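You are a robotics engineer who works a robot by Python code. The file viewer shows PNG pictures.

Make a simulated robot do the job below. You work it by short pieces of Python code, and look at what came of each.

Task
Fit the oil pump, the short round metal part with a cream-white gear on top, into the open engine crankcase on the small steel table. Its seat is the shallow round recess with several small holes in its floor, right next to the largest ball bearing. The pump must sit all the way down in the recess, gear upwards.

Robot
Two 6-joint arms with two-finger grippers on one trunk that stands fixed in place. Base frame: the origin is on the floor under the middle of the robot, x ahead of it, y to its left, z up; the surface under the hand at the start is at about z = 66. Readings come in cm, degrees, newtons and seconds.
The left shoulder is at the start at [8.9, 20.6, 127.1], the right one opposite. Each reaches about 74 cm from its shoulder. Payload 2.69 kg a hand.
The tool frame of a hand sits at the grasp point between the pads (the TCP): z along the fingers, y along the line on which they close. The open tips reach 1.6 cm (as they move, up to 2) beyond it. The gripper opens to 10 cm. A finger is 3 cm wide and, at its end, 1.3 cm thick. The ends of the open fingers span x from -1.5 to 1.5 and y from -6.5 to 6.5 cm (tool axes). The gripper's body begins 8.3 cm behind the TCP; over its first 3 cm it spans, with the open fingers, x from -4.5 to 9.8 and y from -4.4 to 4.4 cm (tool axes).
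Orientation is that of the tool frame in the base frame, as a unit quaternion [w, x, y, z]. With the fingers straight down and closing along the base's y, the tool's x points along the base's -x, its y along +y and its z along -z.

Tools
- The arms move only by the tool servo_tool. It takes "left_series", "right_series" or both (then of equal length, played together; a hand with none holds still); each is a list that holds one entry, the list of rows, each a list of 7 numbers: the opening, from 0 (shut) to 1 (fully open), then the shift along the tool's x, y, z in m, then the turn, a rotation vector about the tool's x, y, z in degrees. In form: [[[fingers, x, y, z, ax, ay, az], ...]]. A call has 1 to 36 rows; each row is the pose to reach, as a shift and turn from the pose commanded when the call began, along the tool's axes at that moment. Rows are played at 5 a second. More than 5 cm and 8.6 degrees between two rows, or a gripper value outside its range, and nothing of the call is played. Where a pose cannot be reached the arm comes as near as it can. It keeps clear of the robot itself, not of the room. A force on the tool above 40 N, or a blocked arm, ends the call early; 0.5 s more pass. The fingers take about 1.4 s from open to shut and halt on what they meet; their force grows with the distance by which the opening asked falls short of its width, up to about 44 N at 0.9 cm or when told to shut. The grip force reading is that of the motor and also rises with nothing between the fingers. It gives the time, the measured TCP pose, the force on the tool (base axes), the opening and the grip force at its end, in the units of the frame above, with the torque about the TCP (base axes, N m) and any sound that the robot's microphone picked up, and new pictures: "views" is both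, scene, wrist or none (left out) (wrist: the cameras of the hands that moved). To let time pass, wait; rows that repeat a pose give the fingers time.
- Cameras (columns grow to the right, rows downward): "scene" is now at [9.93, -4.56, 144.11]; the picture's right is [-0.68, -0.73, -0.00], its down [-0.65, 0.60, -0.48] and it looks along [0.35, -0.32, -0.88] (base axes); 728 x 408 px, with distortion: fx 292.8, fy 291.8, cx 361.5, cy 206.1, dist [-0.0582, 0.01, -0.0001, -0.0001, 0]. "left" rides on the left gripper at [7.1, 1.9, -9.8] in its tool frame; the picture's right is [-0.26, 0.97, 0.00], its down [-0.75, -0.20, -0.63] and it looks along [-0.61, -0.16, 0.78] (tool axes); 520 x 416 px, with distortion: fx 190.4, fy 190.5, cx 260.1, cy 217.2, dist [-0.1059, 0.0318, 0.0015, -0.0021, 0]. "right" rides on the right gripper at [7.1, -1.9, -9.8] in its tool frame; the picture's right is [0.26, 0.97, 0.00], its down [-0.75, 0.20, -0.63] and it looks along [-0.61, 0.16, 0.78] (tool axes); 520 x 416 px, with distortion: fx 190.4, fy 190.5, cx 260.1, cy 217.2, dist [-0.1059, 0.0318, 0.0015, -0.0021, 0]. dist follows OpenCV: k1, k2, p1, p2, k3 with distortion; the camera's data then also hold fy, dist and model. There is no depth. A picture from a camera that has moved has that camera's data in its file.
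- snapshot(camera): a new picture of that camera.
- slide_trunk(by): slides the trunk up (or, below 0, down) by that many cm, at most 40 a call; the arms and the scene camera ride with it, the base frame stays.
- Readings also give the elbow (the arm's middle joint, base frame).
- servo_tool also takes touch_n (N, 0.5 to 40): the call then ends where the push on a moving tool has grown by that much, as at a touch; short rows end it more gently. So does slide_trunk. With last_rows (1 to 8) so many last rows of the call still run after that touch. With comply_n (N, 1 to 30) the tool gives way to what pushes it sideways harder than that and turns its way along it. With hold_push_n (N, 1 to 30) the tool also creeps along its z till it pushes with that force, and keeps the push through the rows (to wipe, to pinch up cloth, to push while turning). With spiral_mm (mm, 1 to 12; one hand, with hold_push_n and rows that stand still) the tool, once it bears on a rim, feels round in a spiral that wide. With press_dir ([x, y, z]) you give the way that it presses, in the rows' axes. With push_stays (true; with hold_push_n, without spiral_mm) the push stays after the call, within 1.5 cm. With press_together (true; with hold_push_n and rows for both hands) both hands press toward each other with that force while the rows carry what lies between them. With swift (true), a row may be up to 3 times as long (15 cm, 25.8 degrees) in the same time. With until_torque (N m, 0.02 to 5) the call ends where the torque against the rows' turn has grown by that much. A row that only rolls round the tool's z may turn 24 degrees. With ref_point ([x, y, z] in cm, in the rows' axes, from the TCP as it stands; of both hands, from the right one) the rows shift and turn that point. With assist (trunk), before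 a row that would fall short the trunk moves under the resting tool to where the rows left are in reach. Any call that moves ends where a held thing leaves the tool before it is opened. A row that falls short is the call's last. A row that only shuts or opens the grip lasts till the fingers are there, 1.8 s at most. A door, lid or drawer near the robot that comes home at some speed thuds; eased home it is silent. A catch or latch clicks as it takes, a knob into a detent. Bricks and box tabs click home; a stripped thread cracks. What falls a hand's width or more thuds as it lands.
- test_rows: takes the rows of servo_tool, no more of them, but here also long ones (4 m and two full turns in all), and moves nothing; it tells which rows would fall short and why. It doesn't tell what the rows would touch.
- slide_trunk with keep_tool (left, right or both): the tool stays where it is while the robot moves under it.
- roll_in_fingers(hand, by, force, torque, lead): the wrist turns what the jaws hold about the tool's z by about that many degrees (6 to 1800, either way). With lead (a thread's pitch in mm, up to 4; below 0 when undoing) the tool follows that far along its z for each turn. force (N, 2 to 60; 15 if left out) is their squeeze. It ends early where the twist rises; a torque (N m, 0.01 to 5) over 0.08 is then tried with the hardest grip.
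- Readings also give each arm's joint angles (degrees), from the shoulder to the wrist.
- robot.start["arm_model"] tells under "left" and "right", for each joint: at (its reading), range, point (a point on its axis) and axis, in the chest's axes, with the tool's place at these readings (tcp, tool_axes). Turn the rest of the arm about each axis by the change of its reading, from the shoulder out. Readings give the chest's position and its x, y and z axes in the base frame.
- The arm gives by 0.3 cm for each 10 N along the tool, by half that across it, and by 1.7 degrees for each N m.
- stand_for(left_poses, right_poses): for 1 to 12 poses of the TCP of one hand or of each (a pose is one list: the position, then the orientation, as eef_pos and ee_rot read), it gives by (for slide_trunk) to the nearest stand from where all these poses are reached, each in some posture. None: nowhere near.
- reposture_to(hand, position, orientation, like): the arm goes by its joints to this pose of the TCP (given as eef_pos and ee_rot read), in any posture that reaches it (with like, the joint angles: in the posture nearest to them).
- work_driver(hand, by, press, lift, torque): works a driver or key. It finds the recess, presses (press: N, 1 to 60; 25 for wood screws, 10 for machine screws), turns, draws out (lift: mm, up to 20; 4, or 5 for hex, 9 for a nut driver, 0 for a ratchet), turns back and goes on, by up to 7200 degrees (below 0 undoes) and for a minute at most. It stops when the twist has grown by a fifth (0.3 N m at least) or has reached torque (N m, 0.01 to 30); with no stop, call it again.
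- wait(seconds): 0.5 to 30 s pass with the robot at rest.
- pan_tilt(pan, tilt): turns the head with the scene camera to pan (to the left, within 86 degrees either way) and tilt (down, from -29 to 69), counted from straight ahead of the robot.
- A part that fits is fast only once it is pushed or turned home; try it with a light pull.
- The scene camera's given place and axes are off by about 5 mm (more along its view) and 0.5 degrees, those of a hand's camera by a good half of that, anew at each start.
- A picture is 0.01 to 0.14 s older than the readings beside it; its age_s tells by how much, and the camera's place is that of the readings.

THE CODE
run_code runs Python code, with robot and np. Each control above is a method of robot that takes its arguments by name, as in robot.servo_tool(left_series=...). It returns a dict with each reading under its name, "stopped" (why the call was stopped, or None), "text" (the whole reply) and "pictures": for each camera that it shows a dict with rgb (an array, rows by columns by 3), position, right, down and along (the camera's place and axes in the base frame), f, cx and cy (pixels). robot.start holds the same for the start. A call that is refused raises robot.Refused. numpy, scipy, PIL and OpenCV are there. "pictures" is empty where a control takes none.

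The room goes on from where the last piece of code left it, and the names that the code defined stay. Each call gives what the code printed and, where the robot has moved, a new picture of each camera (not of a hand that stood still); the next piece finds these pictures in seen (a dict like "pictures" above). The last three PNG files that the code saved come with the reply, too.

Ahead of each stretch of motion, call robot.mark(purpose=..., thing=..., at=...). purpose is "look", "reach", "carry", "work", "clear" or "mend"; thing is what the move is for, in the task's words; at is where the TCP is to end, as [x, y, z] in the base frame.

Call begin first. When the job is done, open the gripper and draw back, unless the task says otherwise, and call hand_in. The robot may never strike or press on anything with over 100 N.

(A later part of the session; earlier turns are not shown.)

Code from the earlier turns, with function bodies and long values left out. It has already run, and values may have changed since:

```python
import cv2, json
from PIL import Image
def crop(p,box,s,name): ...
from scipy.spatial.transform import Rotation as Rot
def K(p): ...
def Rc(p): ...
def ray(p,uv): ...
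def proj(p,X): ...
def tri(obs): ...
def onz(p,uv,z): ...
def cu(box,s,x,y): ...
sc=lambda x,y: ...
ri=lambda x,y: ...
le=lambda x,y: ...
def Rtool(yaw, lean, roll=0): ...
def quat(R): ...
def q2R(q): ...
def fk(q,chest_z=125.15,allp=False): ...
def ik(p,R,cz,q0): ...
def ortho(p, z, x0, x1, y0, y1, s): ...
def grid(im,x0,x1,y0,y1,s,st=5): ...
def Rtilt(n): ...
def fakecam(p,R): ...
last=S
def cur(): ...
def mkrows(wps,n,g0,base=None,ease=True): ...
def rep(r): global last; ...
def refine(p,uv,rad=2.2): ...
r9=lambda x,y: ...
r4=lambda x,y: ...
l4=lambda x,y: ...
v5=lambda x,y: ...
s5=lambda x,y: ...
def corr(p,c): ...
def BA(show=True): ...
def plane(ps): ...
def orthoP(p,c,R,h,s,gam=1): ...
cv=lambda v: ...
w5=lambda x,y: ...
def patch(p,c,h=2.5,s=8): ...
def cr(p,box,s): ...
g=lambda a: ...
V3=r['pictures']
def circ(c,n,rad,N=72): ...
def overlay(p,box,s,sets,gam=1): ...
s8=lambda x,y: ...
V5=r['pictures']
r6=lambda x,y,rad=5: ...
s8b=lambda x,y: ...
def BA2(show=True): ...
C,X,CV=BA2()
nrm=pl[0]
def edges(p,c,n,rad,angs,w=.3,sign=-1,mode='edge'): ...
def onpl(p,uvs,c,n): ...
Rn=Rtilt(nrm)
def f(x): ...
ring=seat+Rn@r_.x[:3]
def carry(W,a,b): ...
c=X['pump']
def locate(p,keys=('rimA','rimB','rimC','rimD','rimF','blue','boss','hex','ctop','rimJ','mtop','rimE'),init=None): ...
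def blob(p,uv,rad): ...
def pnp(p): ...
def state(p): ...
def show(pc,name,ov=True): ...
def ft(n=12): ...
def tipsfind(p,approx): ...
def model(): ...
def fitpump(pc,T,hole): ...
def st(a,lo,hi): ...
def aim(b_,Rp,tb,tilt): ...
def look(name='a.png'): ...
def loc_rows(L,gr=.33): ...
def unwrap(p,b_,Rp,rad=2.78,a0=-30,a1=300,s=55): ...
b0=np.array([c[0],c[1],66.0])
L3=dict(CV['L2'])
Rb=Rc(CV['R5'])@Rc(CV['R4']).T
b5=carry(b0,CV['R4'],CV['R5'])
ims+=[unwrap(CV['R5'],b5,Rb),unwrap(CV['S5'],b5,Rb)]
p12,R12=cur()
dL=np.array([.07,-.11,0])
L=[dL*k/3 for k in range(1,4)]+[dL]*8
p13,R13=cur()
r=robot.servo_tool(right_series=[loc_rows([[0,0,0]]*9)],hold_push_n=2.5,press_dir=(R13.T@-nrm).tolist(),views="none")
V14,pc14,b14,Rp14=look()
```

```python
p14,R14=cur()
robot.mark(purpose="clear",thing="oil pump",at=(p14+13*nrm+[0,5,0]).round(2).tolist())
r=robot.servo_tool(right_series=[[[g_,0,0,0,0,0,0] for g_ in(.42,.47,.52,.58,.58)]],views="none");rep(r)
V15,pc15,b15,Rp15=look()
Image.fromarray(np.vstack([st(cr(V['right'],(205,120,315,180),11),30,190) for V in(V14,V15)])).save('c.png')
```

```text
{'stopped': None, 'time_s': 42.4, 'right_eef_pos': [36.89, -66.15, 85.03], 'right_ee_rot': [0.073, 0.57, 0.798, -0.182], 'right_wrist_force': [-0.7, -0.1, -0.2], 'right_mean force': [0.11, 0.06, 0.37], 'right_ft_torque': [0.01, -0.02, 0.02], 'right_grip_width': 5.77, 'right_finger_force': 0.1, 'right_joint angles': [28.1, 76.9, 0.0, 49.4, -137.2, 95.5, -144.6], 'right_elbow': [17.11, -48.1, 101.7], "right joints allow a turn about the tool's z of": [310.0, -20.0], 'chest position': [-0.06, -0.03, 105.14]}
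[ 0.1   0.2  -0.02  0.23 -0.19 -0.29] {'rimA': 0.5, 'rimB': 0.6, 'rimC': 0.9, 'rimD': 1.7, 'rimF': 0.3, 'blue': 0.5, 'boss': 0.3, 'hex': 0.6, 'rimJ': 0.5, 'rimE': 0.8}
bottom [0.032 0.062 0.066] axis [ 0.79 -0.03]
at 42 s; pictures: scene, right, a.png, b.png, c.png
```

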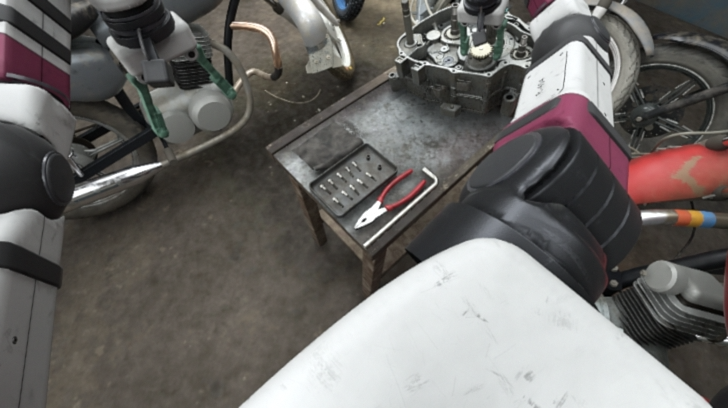

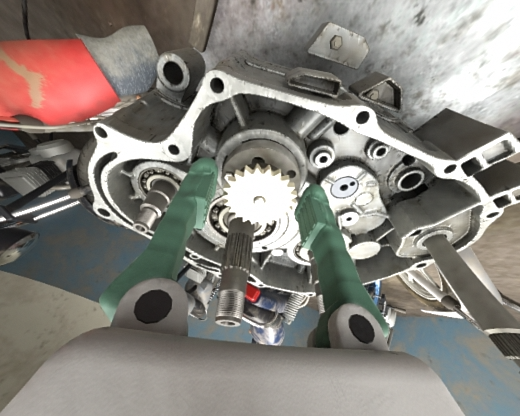

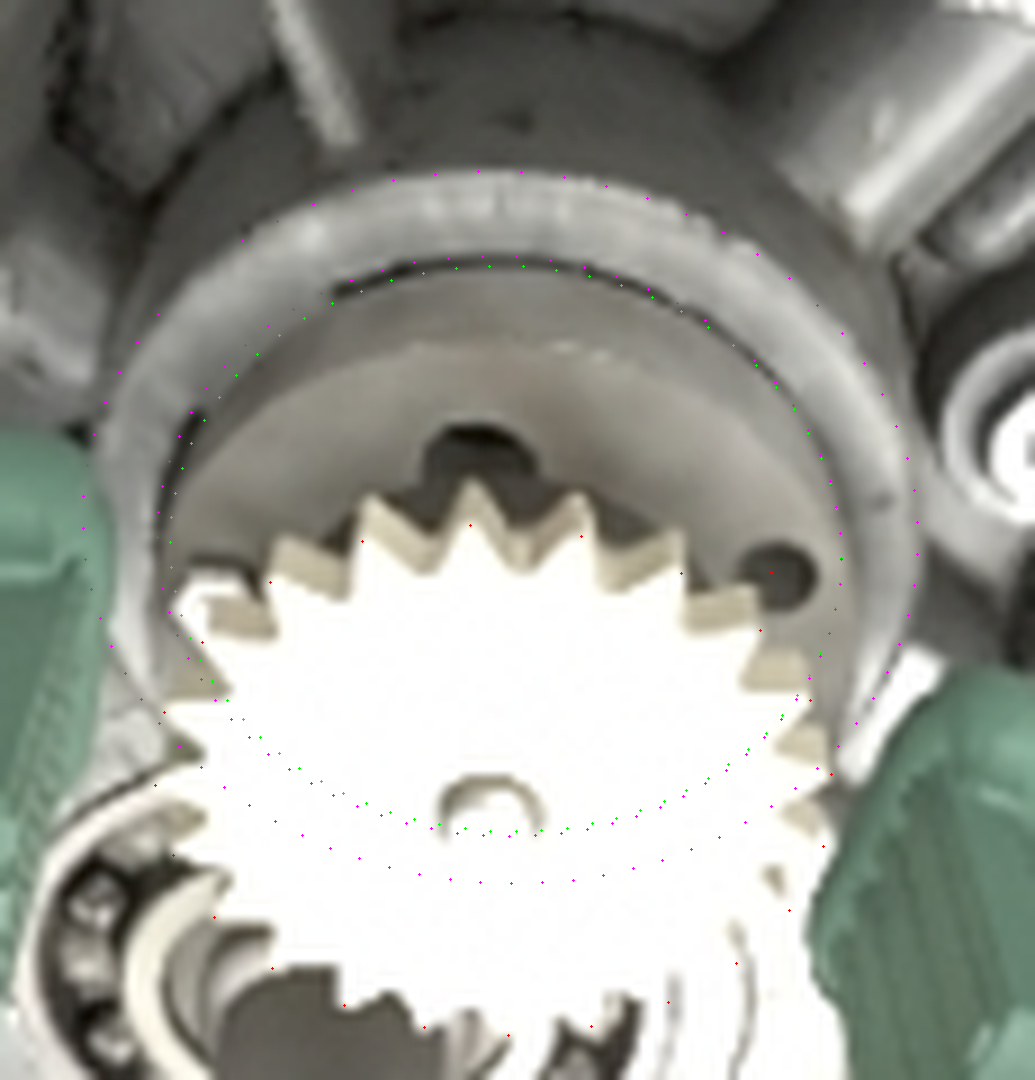

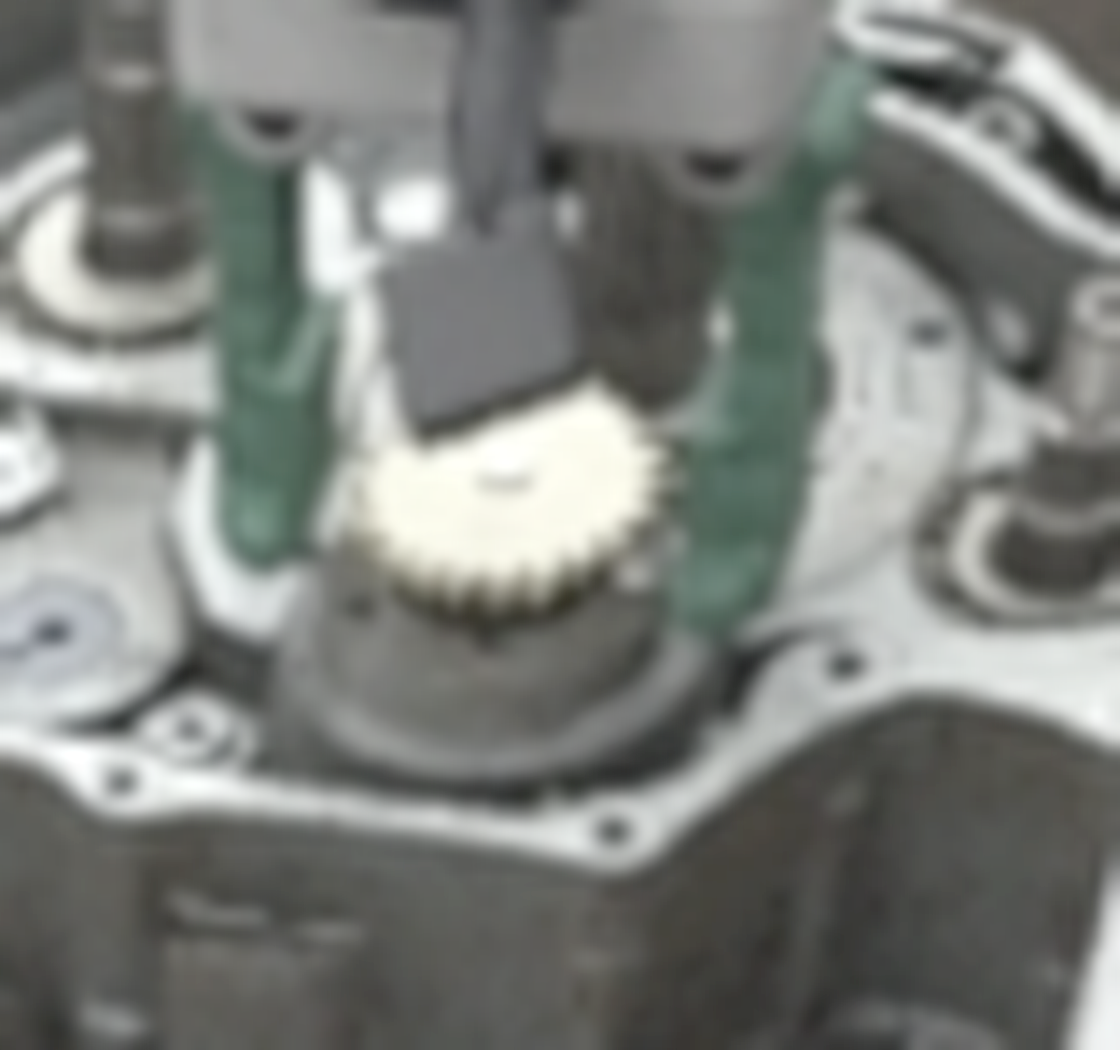

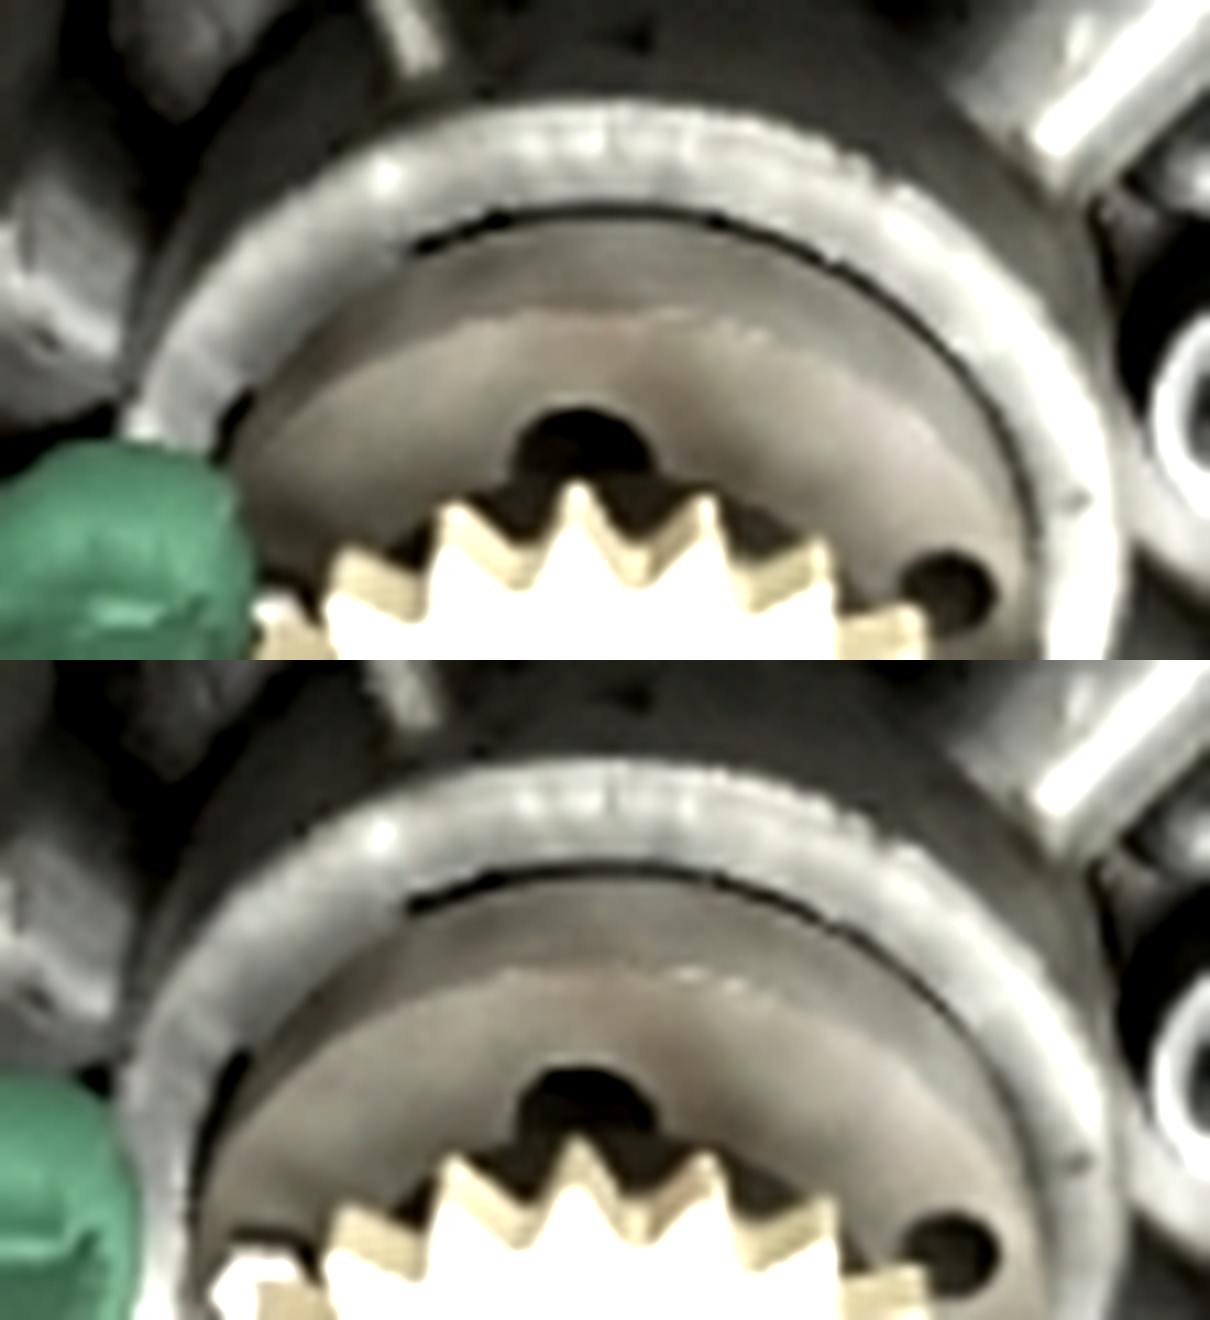

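```python
p15,R15=cur();pe=np.array([37.5,-57.5,96.5]);Re=R15@Rot.from_euler('y',-10,degrees=True).as_matrix()
rows=mkrows([(p15+3.5*nrm,R15,.6),(p15+8*nrm+[0,1,0],R15,.7),(pe,Re,.9)],12,.58)
t=robot.test_rows(right_series=[rows])['text'];print(t,ik(pe,Re,105.1,last['right_joint angles']))
if 'every row' not in t or ik(pe,Re,105.1,last['right_joint angles'])[0][5]>114:
    pe=np.array([37.7,-61,95]);rows=mkrows([(p15+3.5*nrm,R15,.6),(p15+7*nrm+[0,.7,0],R15,.7),(pe,Re,.9)],11,.58)
    t=robot.test_rows(right_series=[rows])['text'];print(t,ik(pe,Re,105.1,last['right_joint angles']))
assert 'every row' in t
robot.mark(purpose="clear",thing="oil pump",at=pe.tolist())
r=robot.servo_tool(right_series=[rows],views="none");rep(r)
V16={c_:robot.snapshot(camera=c_)['pictures'][c_] for c_ in('right','scene')}
Image.fromarray(cr(V16['scene'],(445,15,525,90),14)).save('b.png')
u_,v_=proj(V16['right'],ring)[0].astype(int);crop(V16['right'],(u_-55,v_-50,u_+55,v_+60),9,'a.png')
```

```text
every row is in reach (array([  29.7,   86.3,    0. ,   82.1, -130.6,  115. , -125.5]), 0.21)
every row is in reach (array([  28.8,   85.3,    0. ,   74.3, -133.7,  109.2, -131.4]), 0.0)
{'stopped': None, 'time_s': 44.9, 'right_eef_pos': [37.59, -61.02, 95.01], 'right_ee_rot': [0.143, 0.553, 0.788, -0.231], 'right_wrist_force': [0.5, -0.3, -0.4], 'right_ft_torque': [-0.01, 0.02, -0.01], 'right_grip_width': 8.8, 'right_finger_force': 0.0, 'right_joint angles': [28.3, 85.7, 0.0, 74.6, -133.3, 109.1, -130.8], 'right_elbow': [15.22, -49.17, 105.42], "right joints allow a turn about the tool's z of": [300.0, -40.0], 'chest position': [-0.07, -0.02, 105.14]}
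at 45 s; pictures: scene, right, b.png, a.png
```

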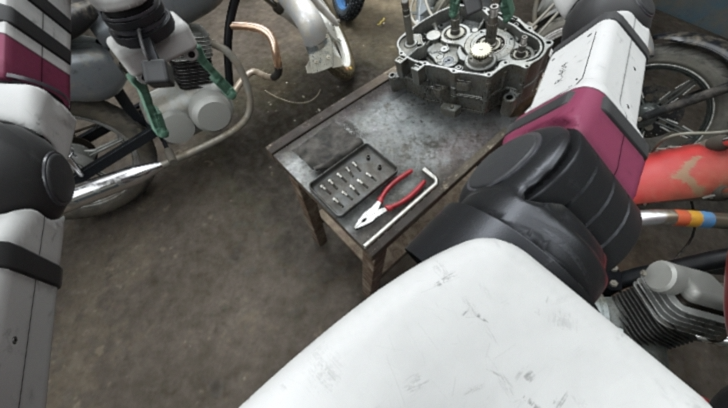

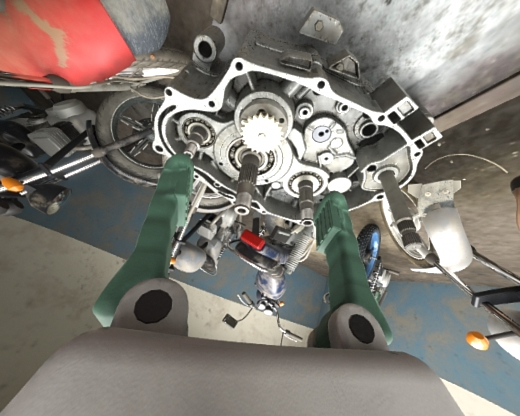

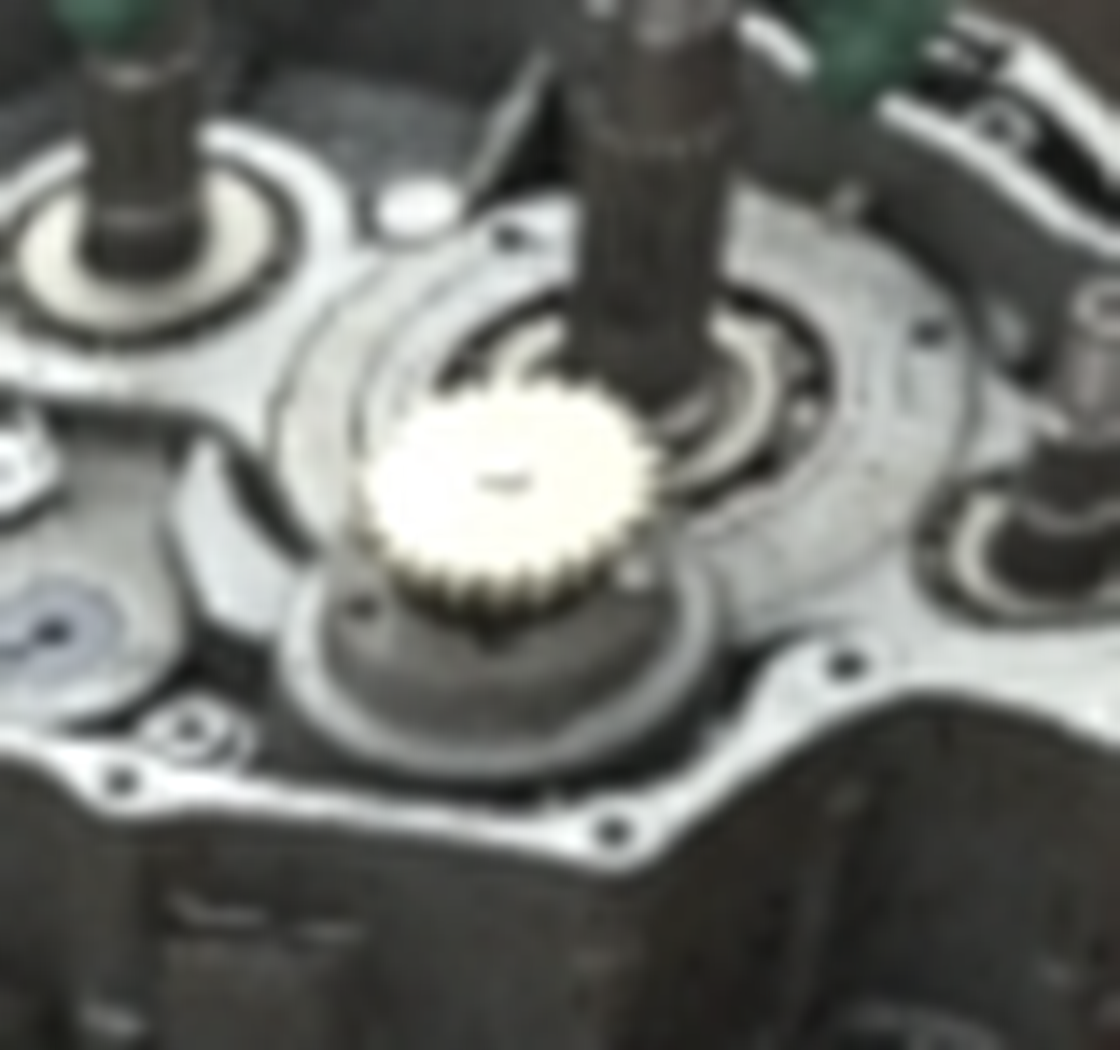

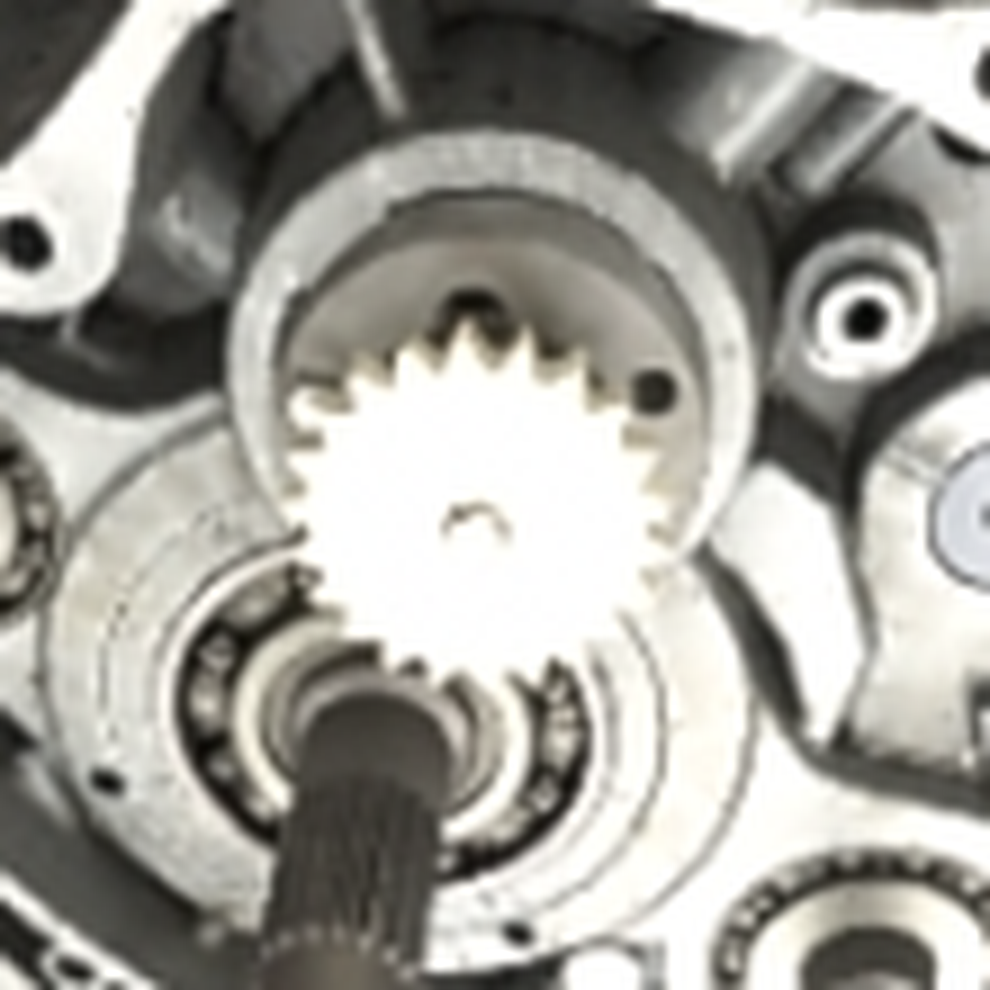

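```python
robot.wait(seconds=2)
V17={c_:robot.snapshot(camera=c_)['pictures'][c_] for c_ in('right','scene')}
def shift(a,b,box):
    A=a['rgb'].mean(2).astype(np.float32)[box[1]:box[3],box[0]:box[2]];B=b['rgb'].mean(2).astype(np.float32)[box[1]:box[3],box[0]:box[2]]
    return cv2.findTransformECC(A,B,np.eye(2,3,dtype=np.float32),cv2.MOTION_TRANSLATION,(3,100,1e-6),None,1)[1][:,2].round(3)
print('gear',shift(V16['right'],V17['right'],(243,112,280,140)),'case',shift(V16['right'],V17['right'],(295,100,340,150)))
print('scene since release',shift(V15['scene'],V17['scene'],(471,52,490,63)),shift(V15['scene'],V17['scene'],(445,55,464,75)))
```

```text
gear [-0.209  0.184] case [-0.285  0.346]
scene since release [ 0.204 -0.053] [0.065 0.003]
at 47 s; pictures: scene
```

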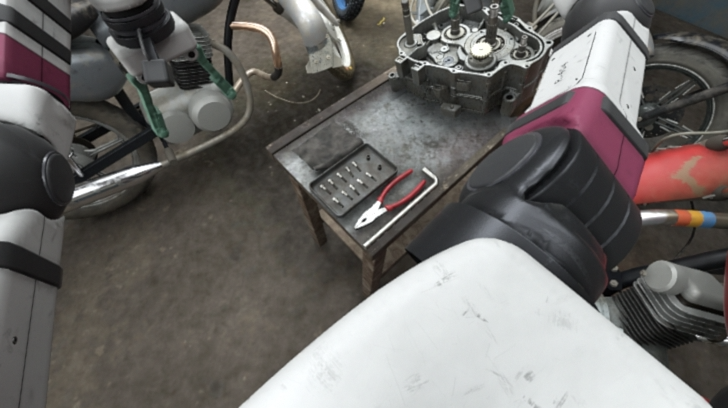

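```python
robot.wait(seconds=6)
V18={c_:robot.snapshot(camera=c_)['pictures'][c_] for c_ in('right','scene')}
print('gear',shift(V17['right'],V18['right'],(243,112,280,140)),'case',shift(V17['right'],V18['right'],(295,100,340,150)),shift(V17['right'],V18['right'],(180,90,230,140)))
print('scene',shift(V16['scene'],V18['scene'],(471,40,494,63)),shift(V16['scene'],V18['scene'],(445,55,464,75)))
Image.fromarray(np.hstack([cr(V['right'],(u_-38,v_-42,u_+38,v_+35),9) for V in(V16,V18)])).save('a.png')
```

```text
gear [-0.057  0.059] case [-0.018 -0.012] [-0.027  0.002]
scene [ 0.013 -0.013] [ 0.01  -0.018]
at 53 s; pictures: scene, a.png
```

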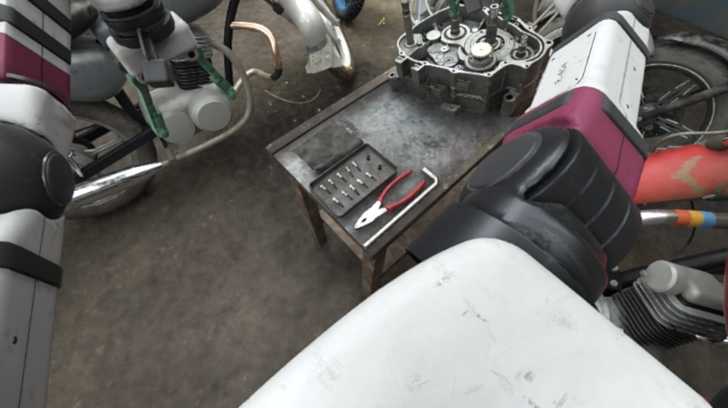

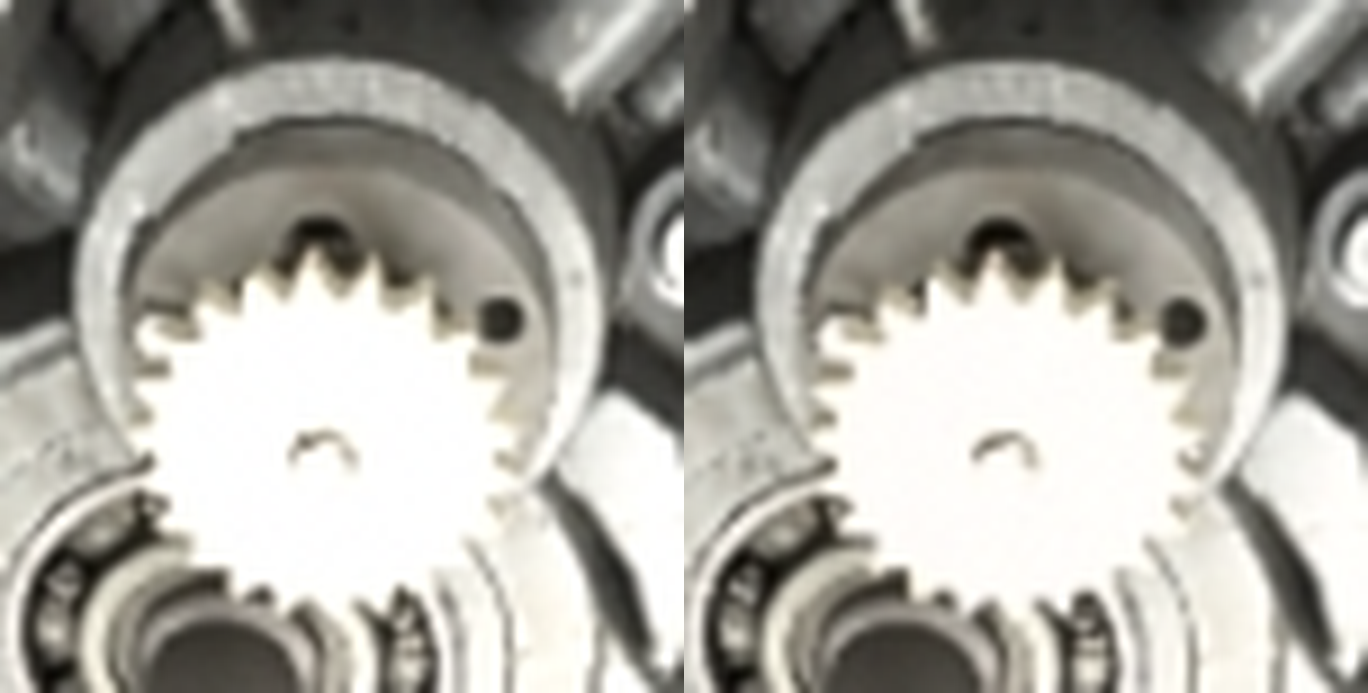

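Request:
hand_in()

```text
Handed in.
```

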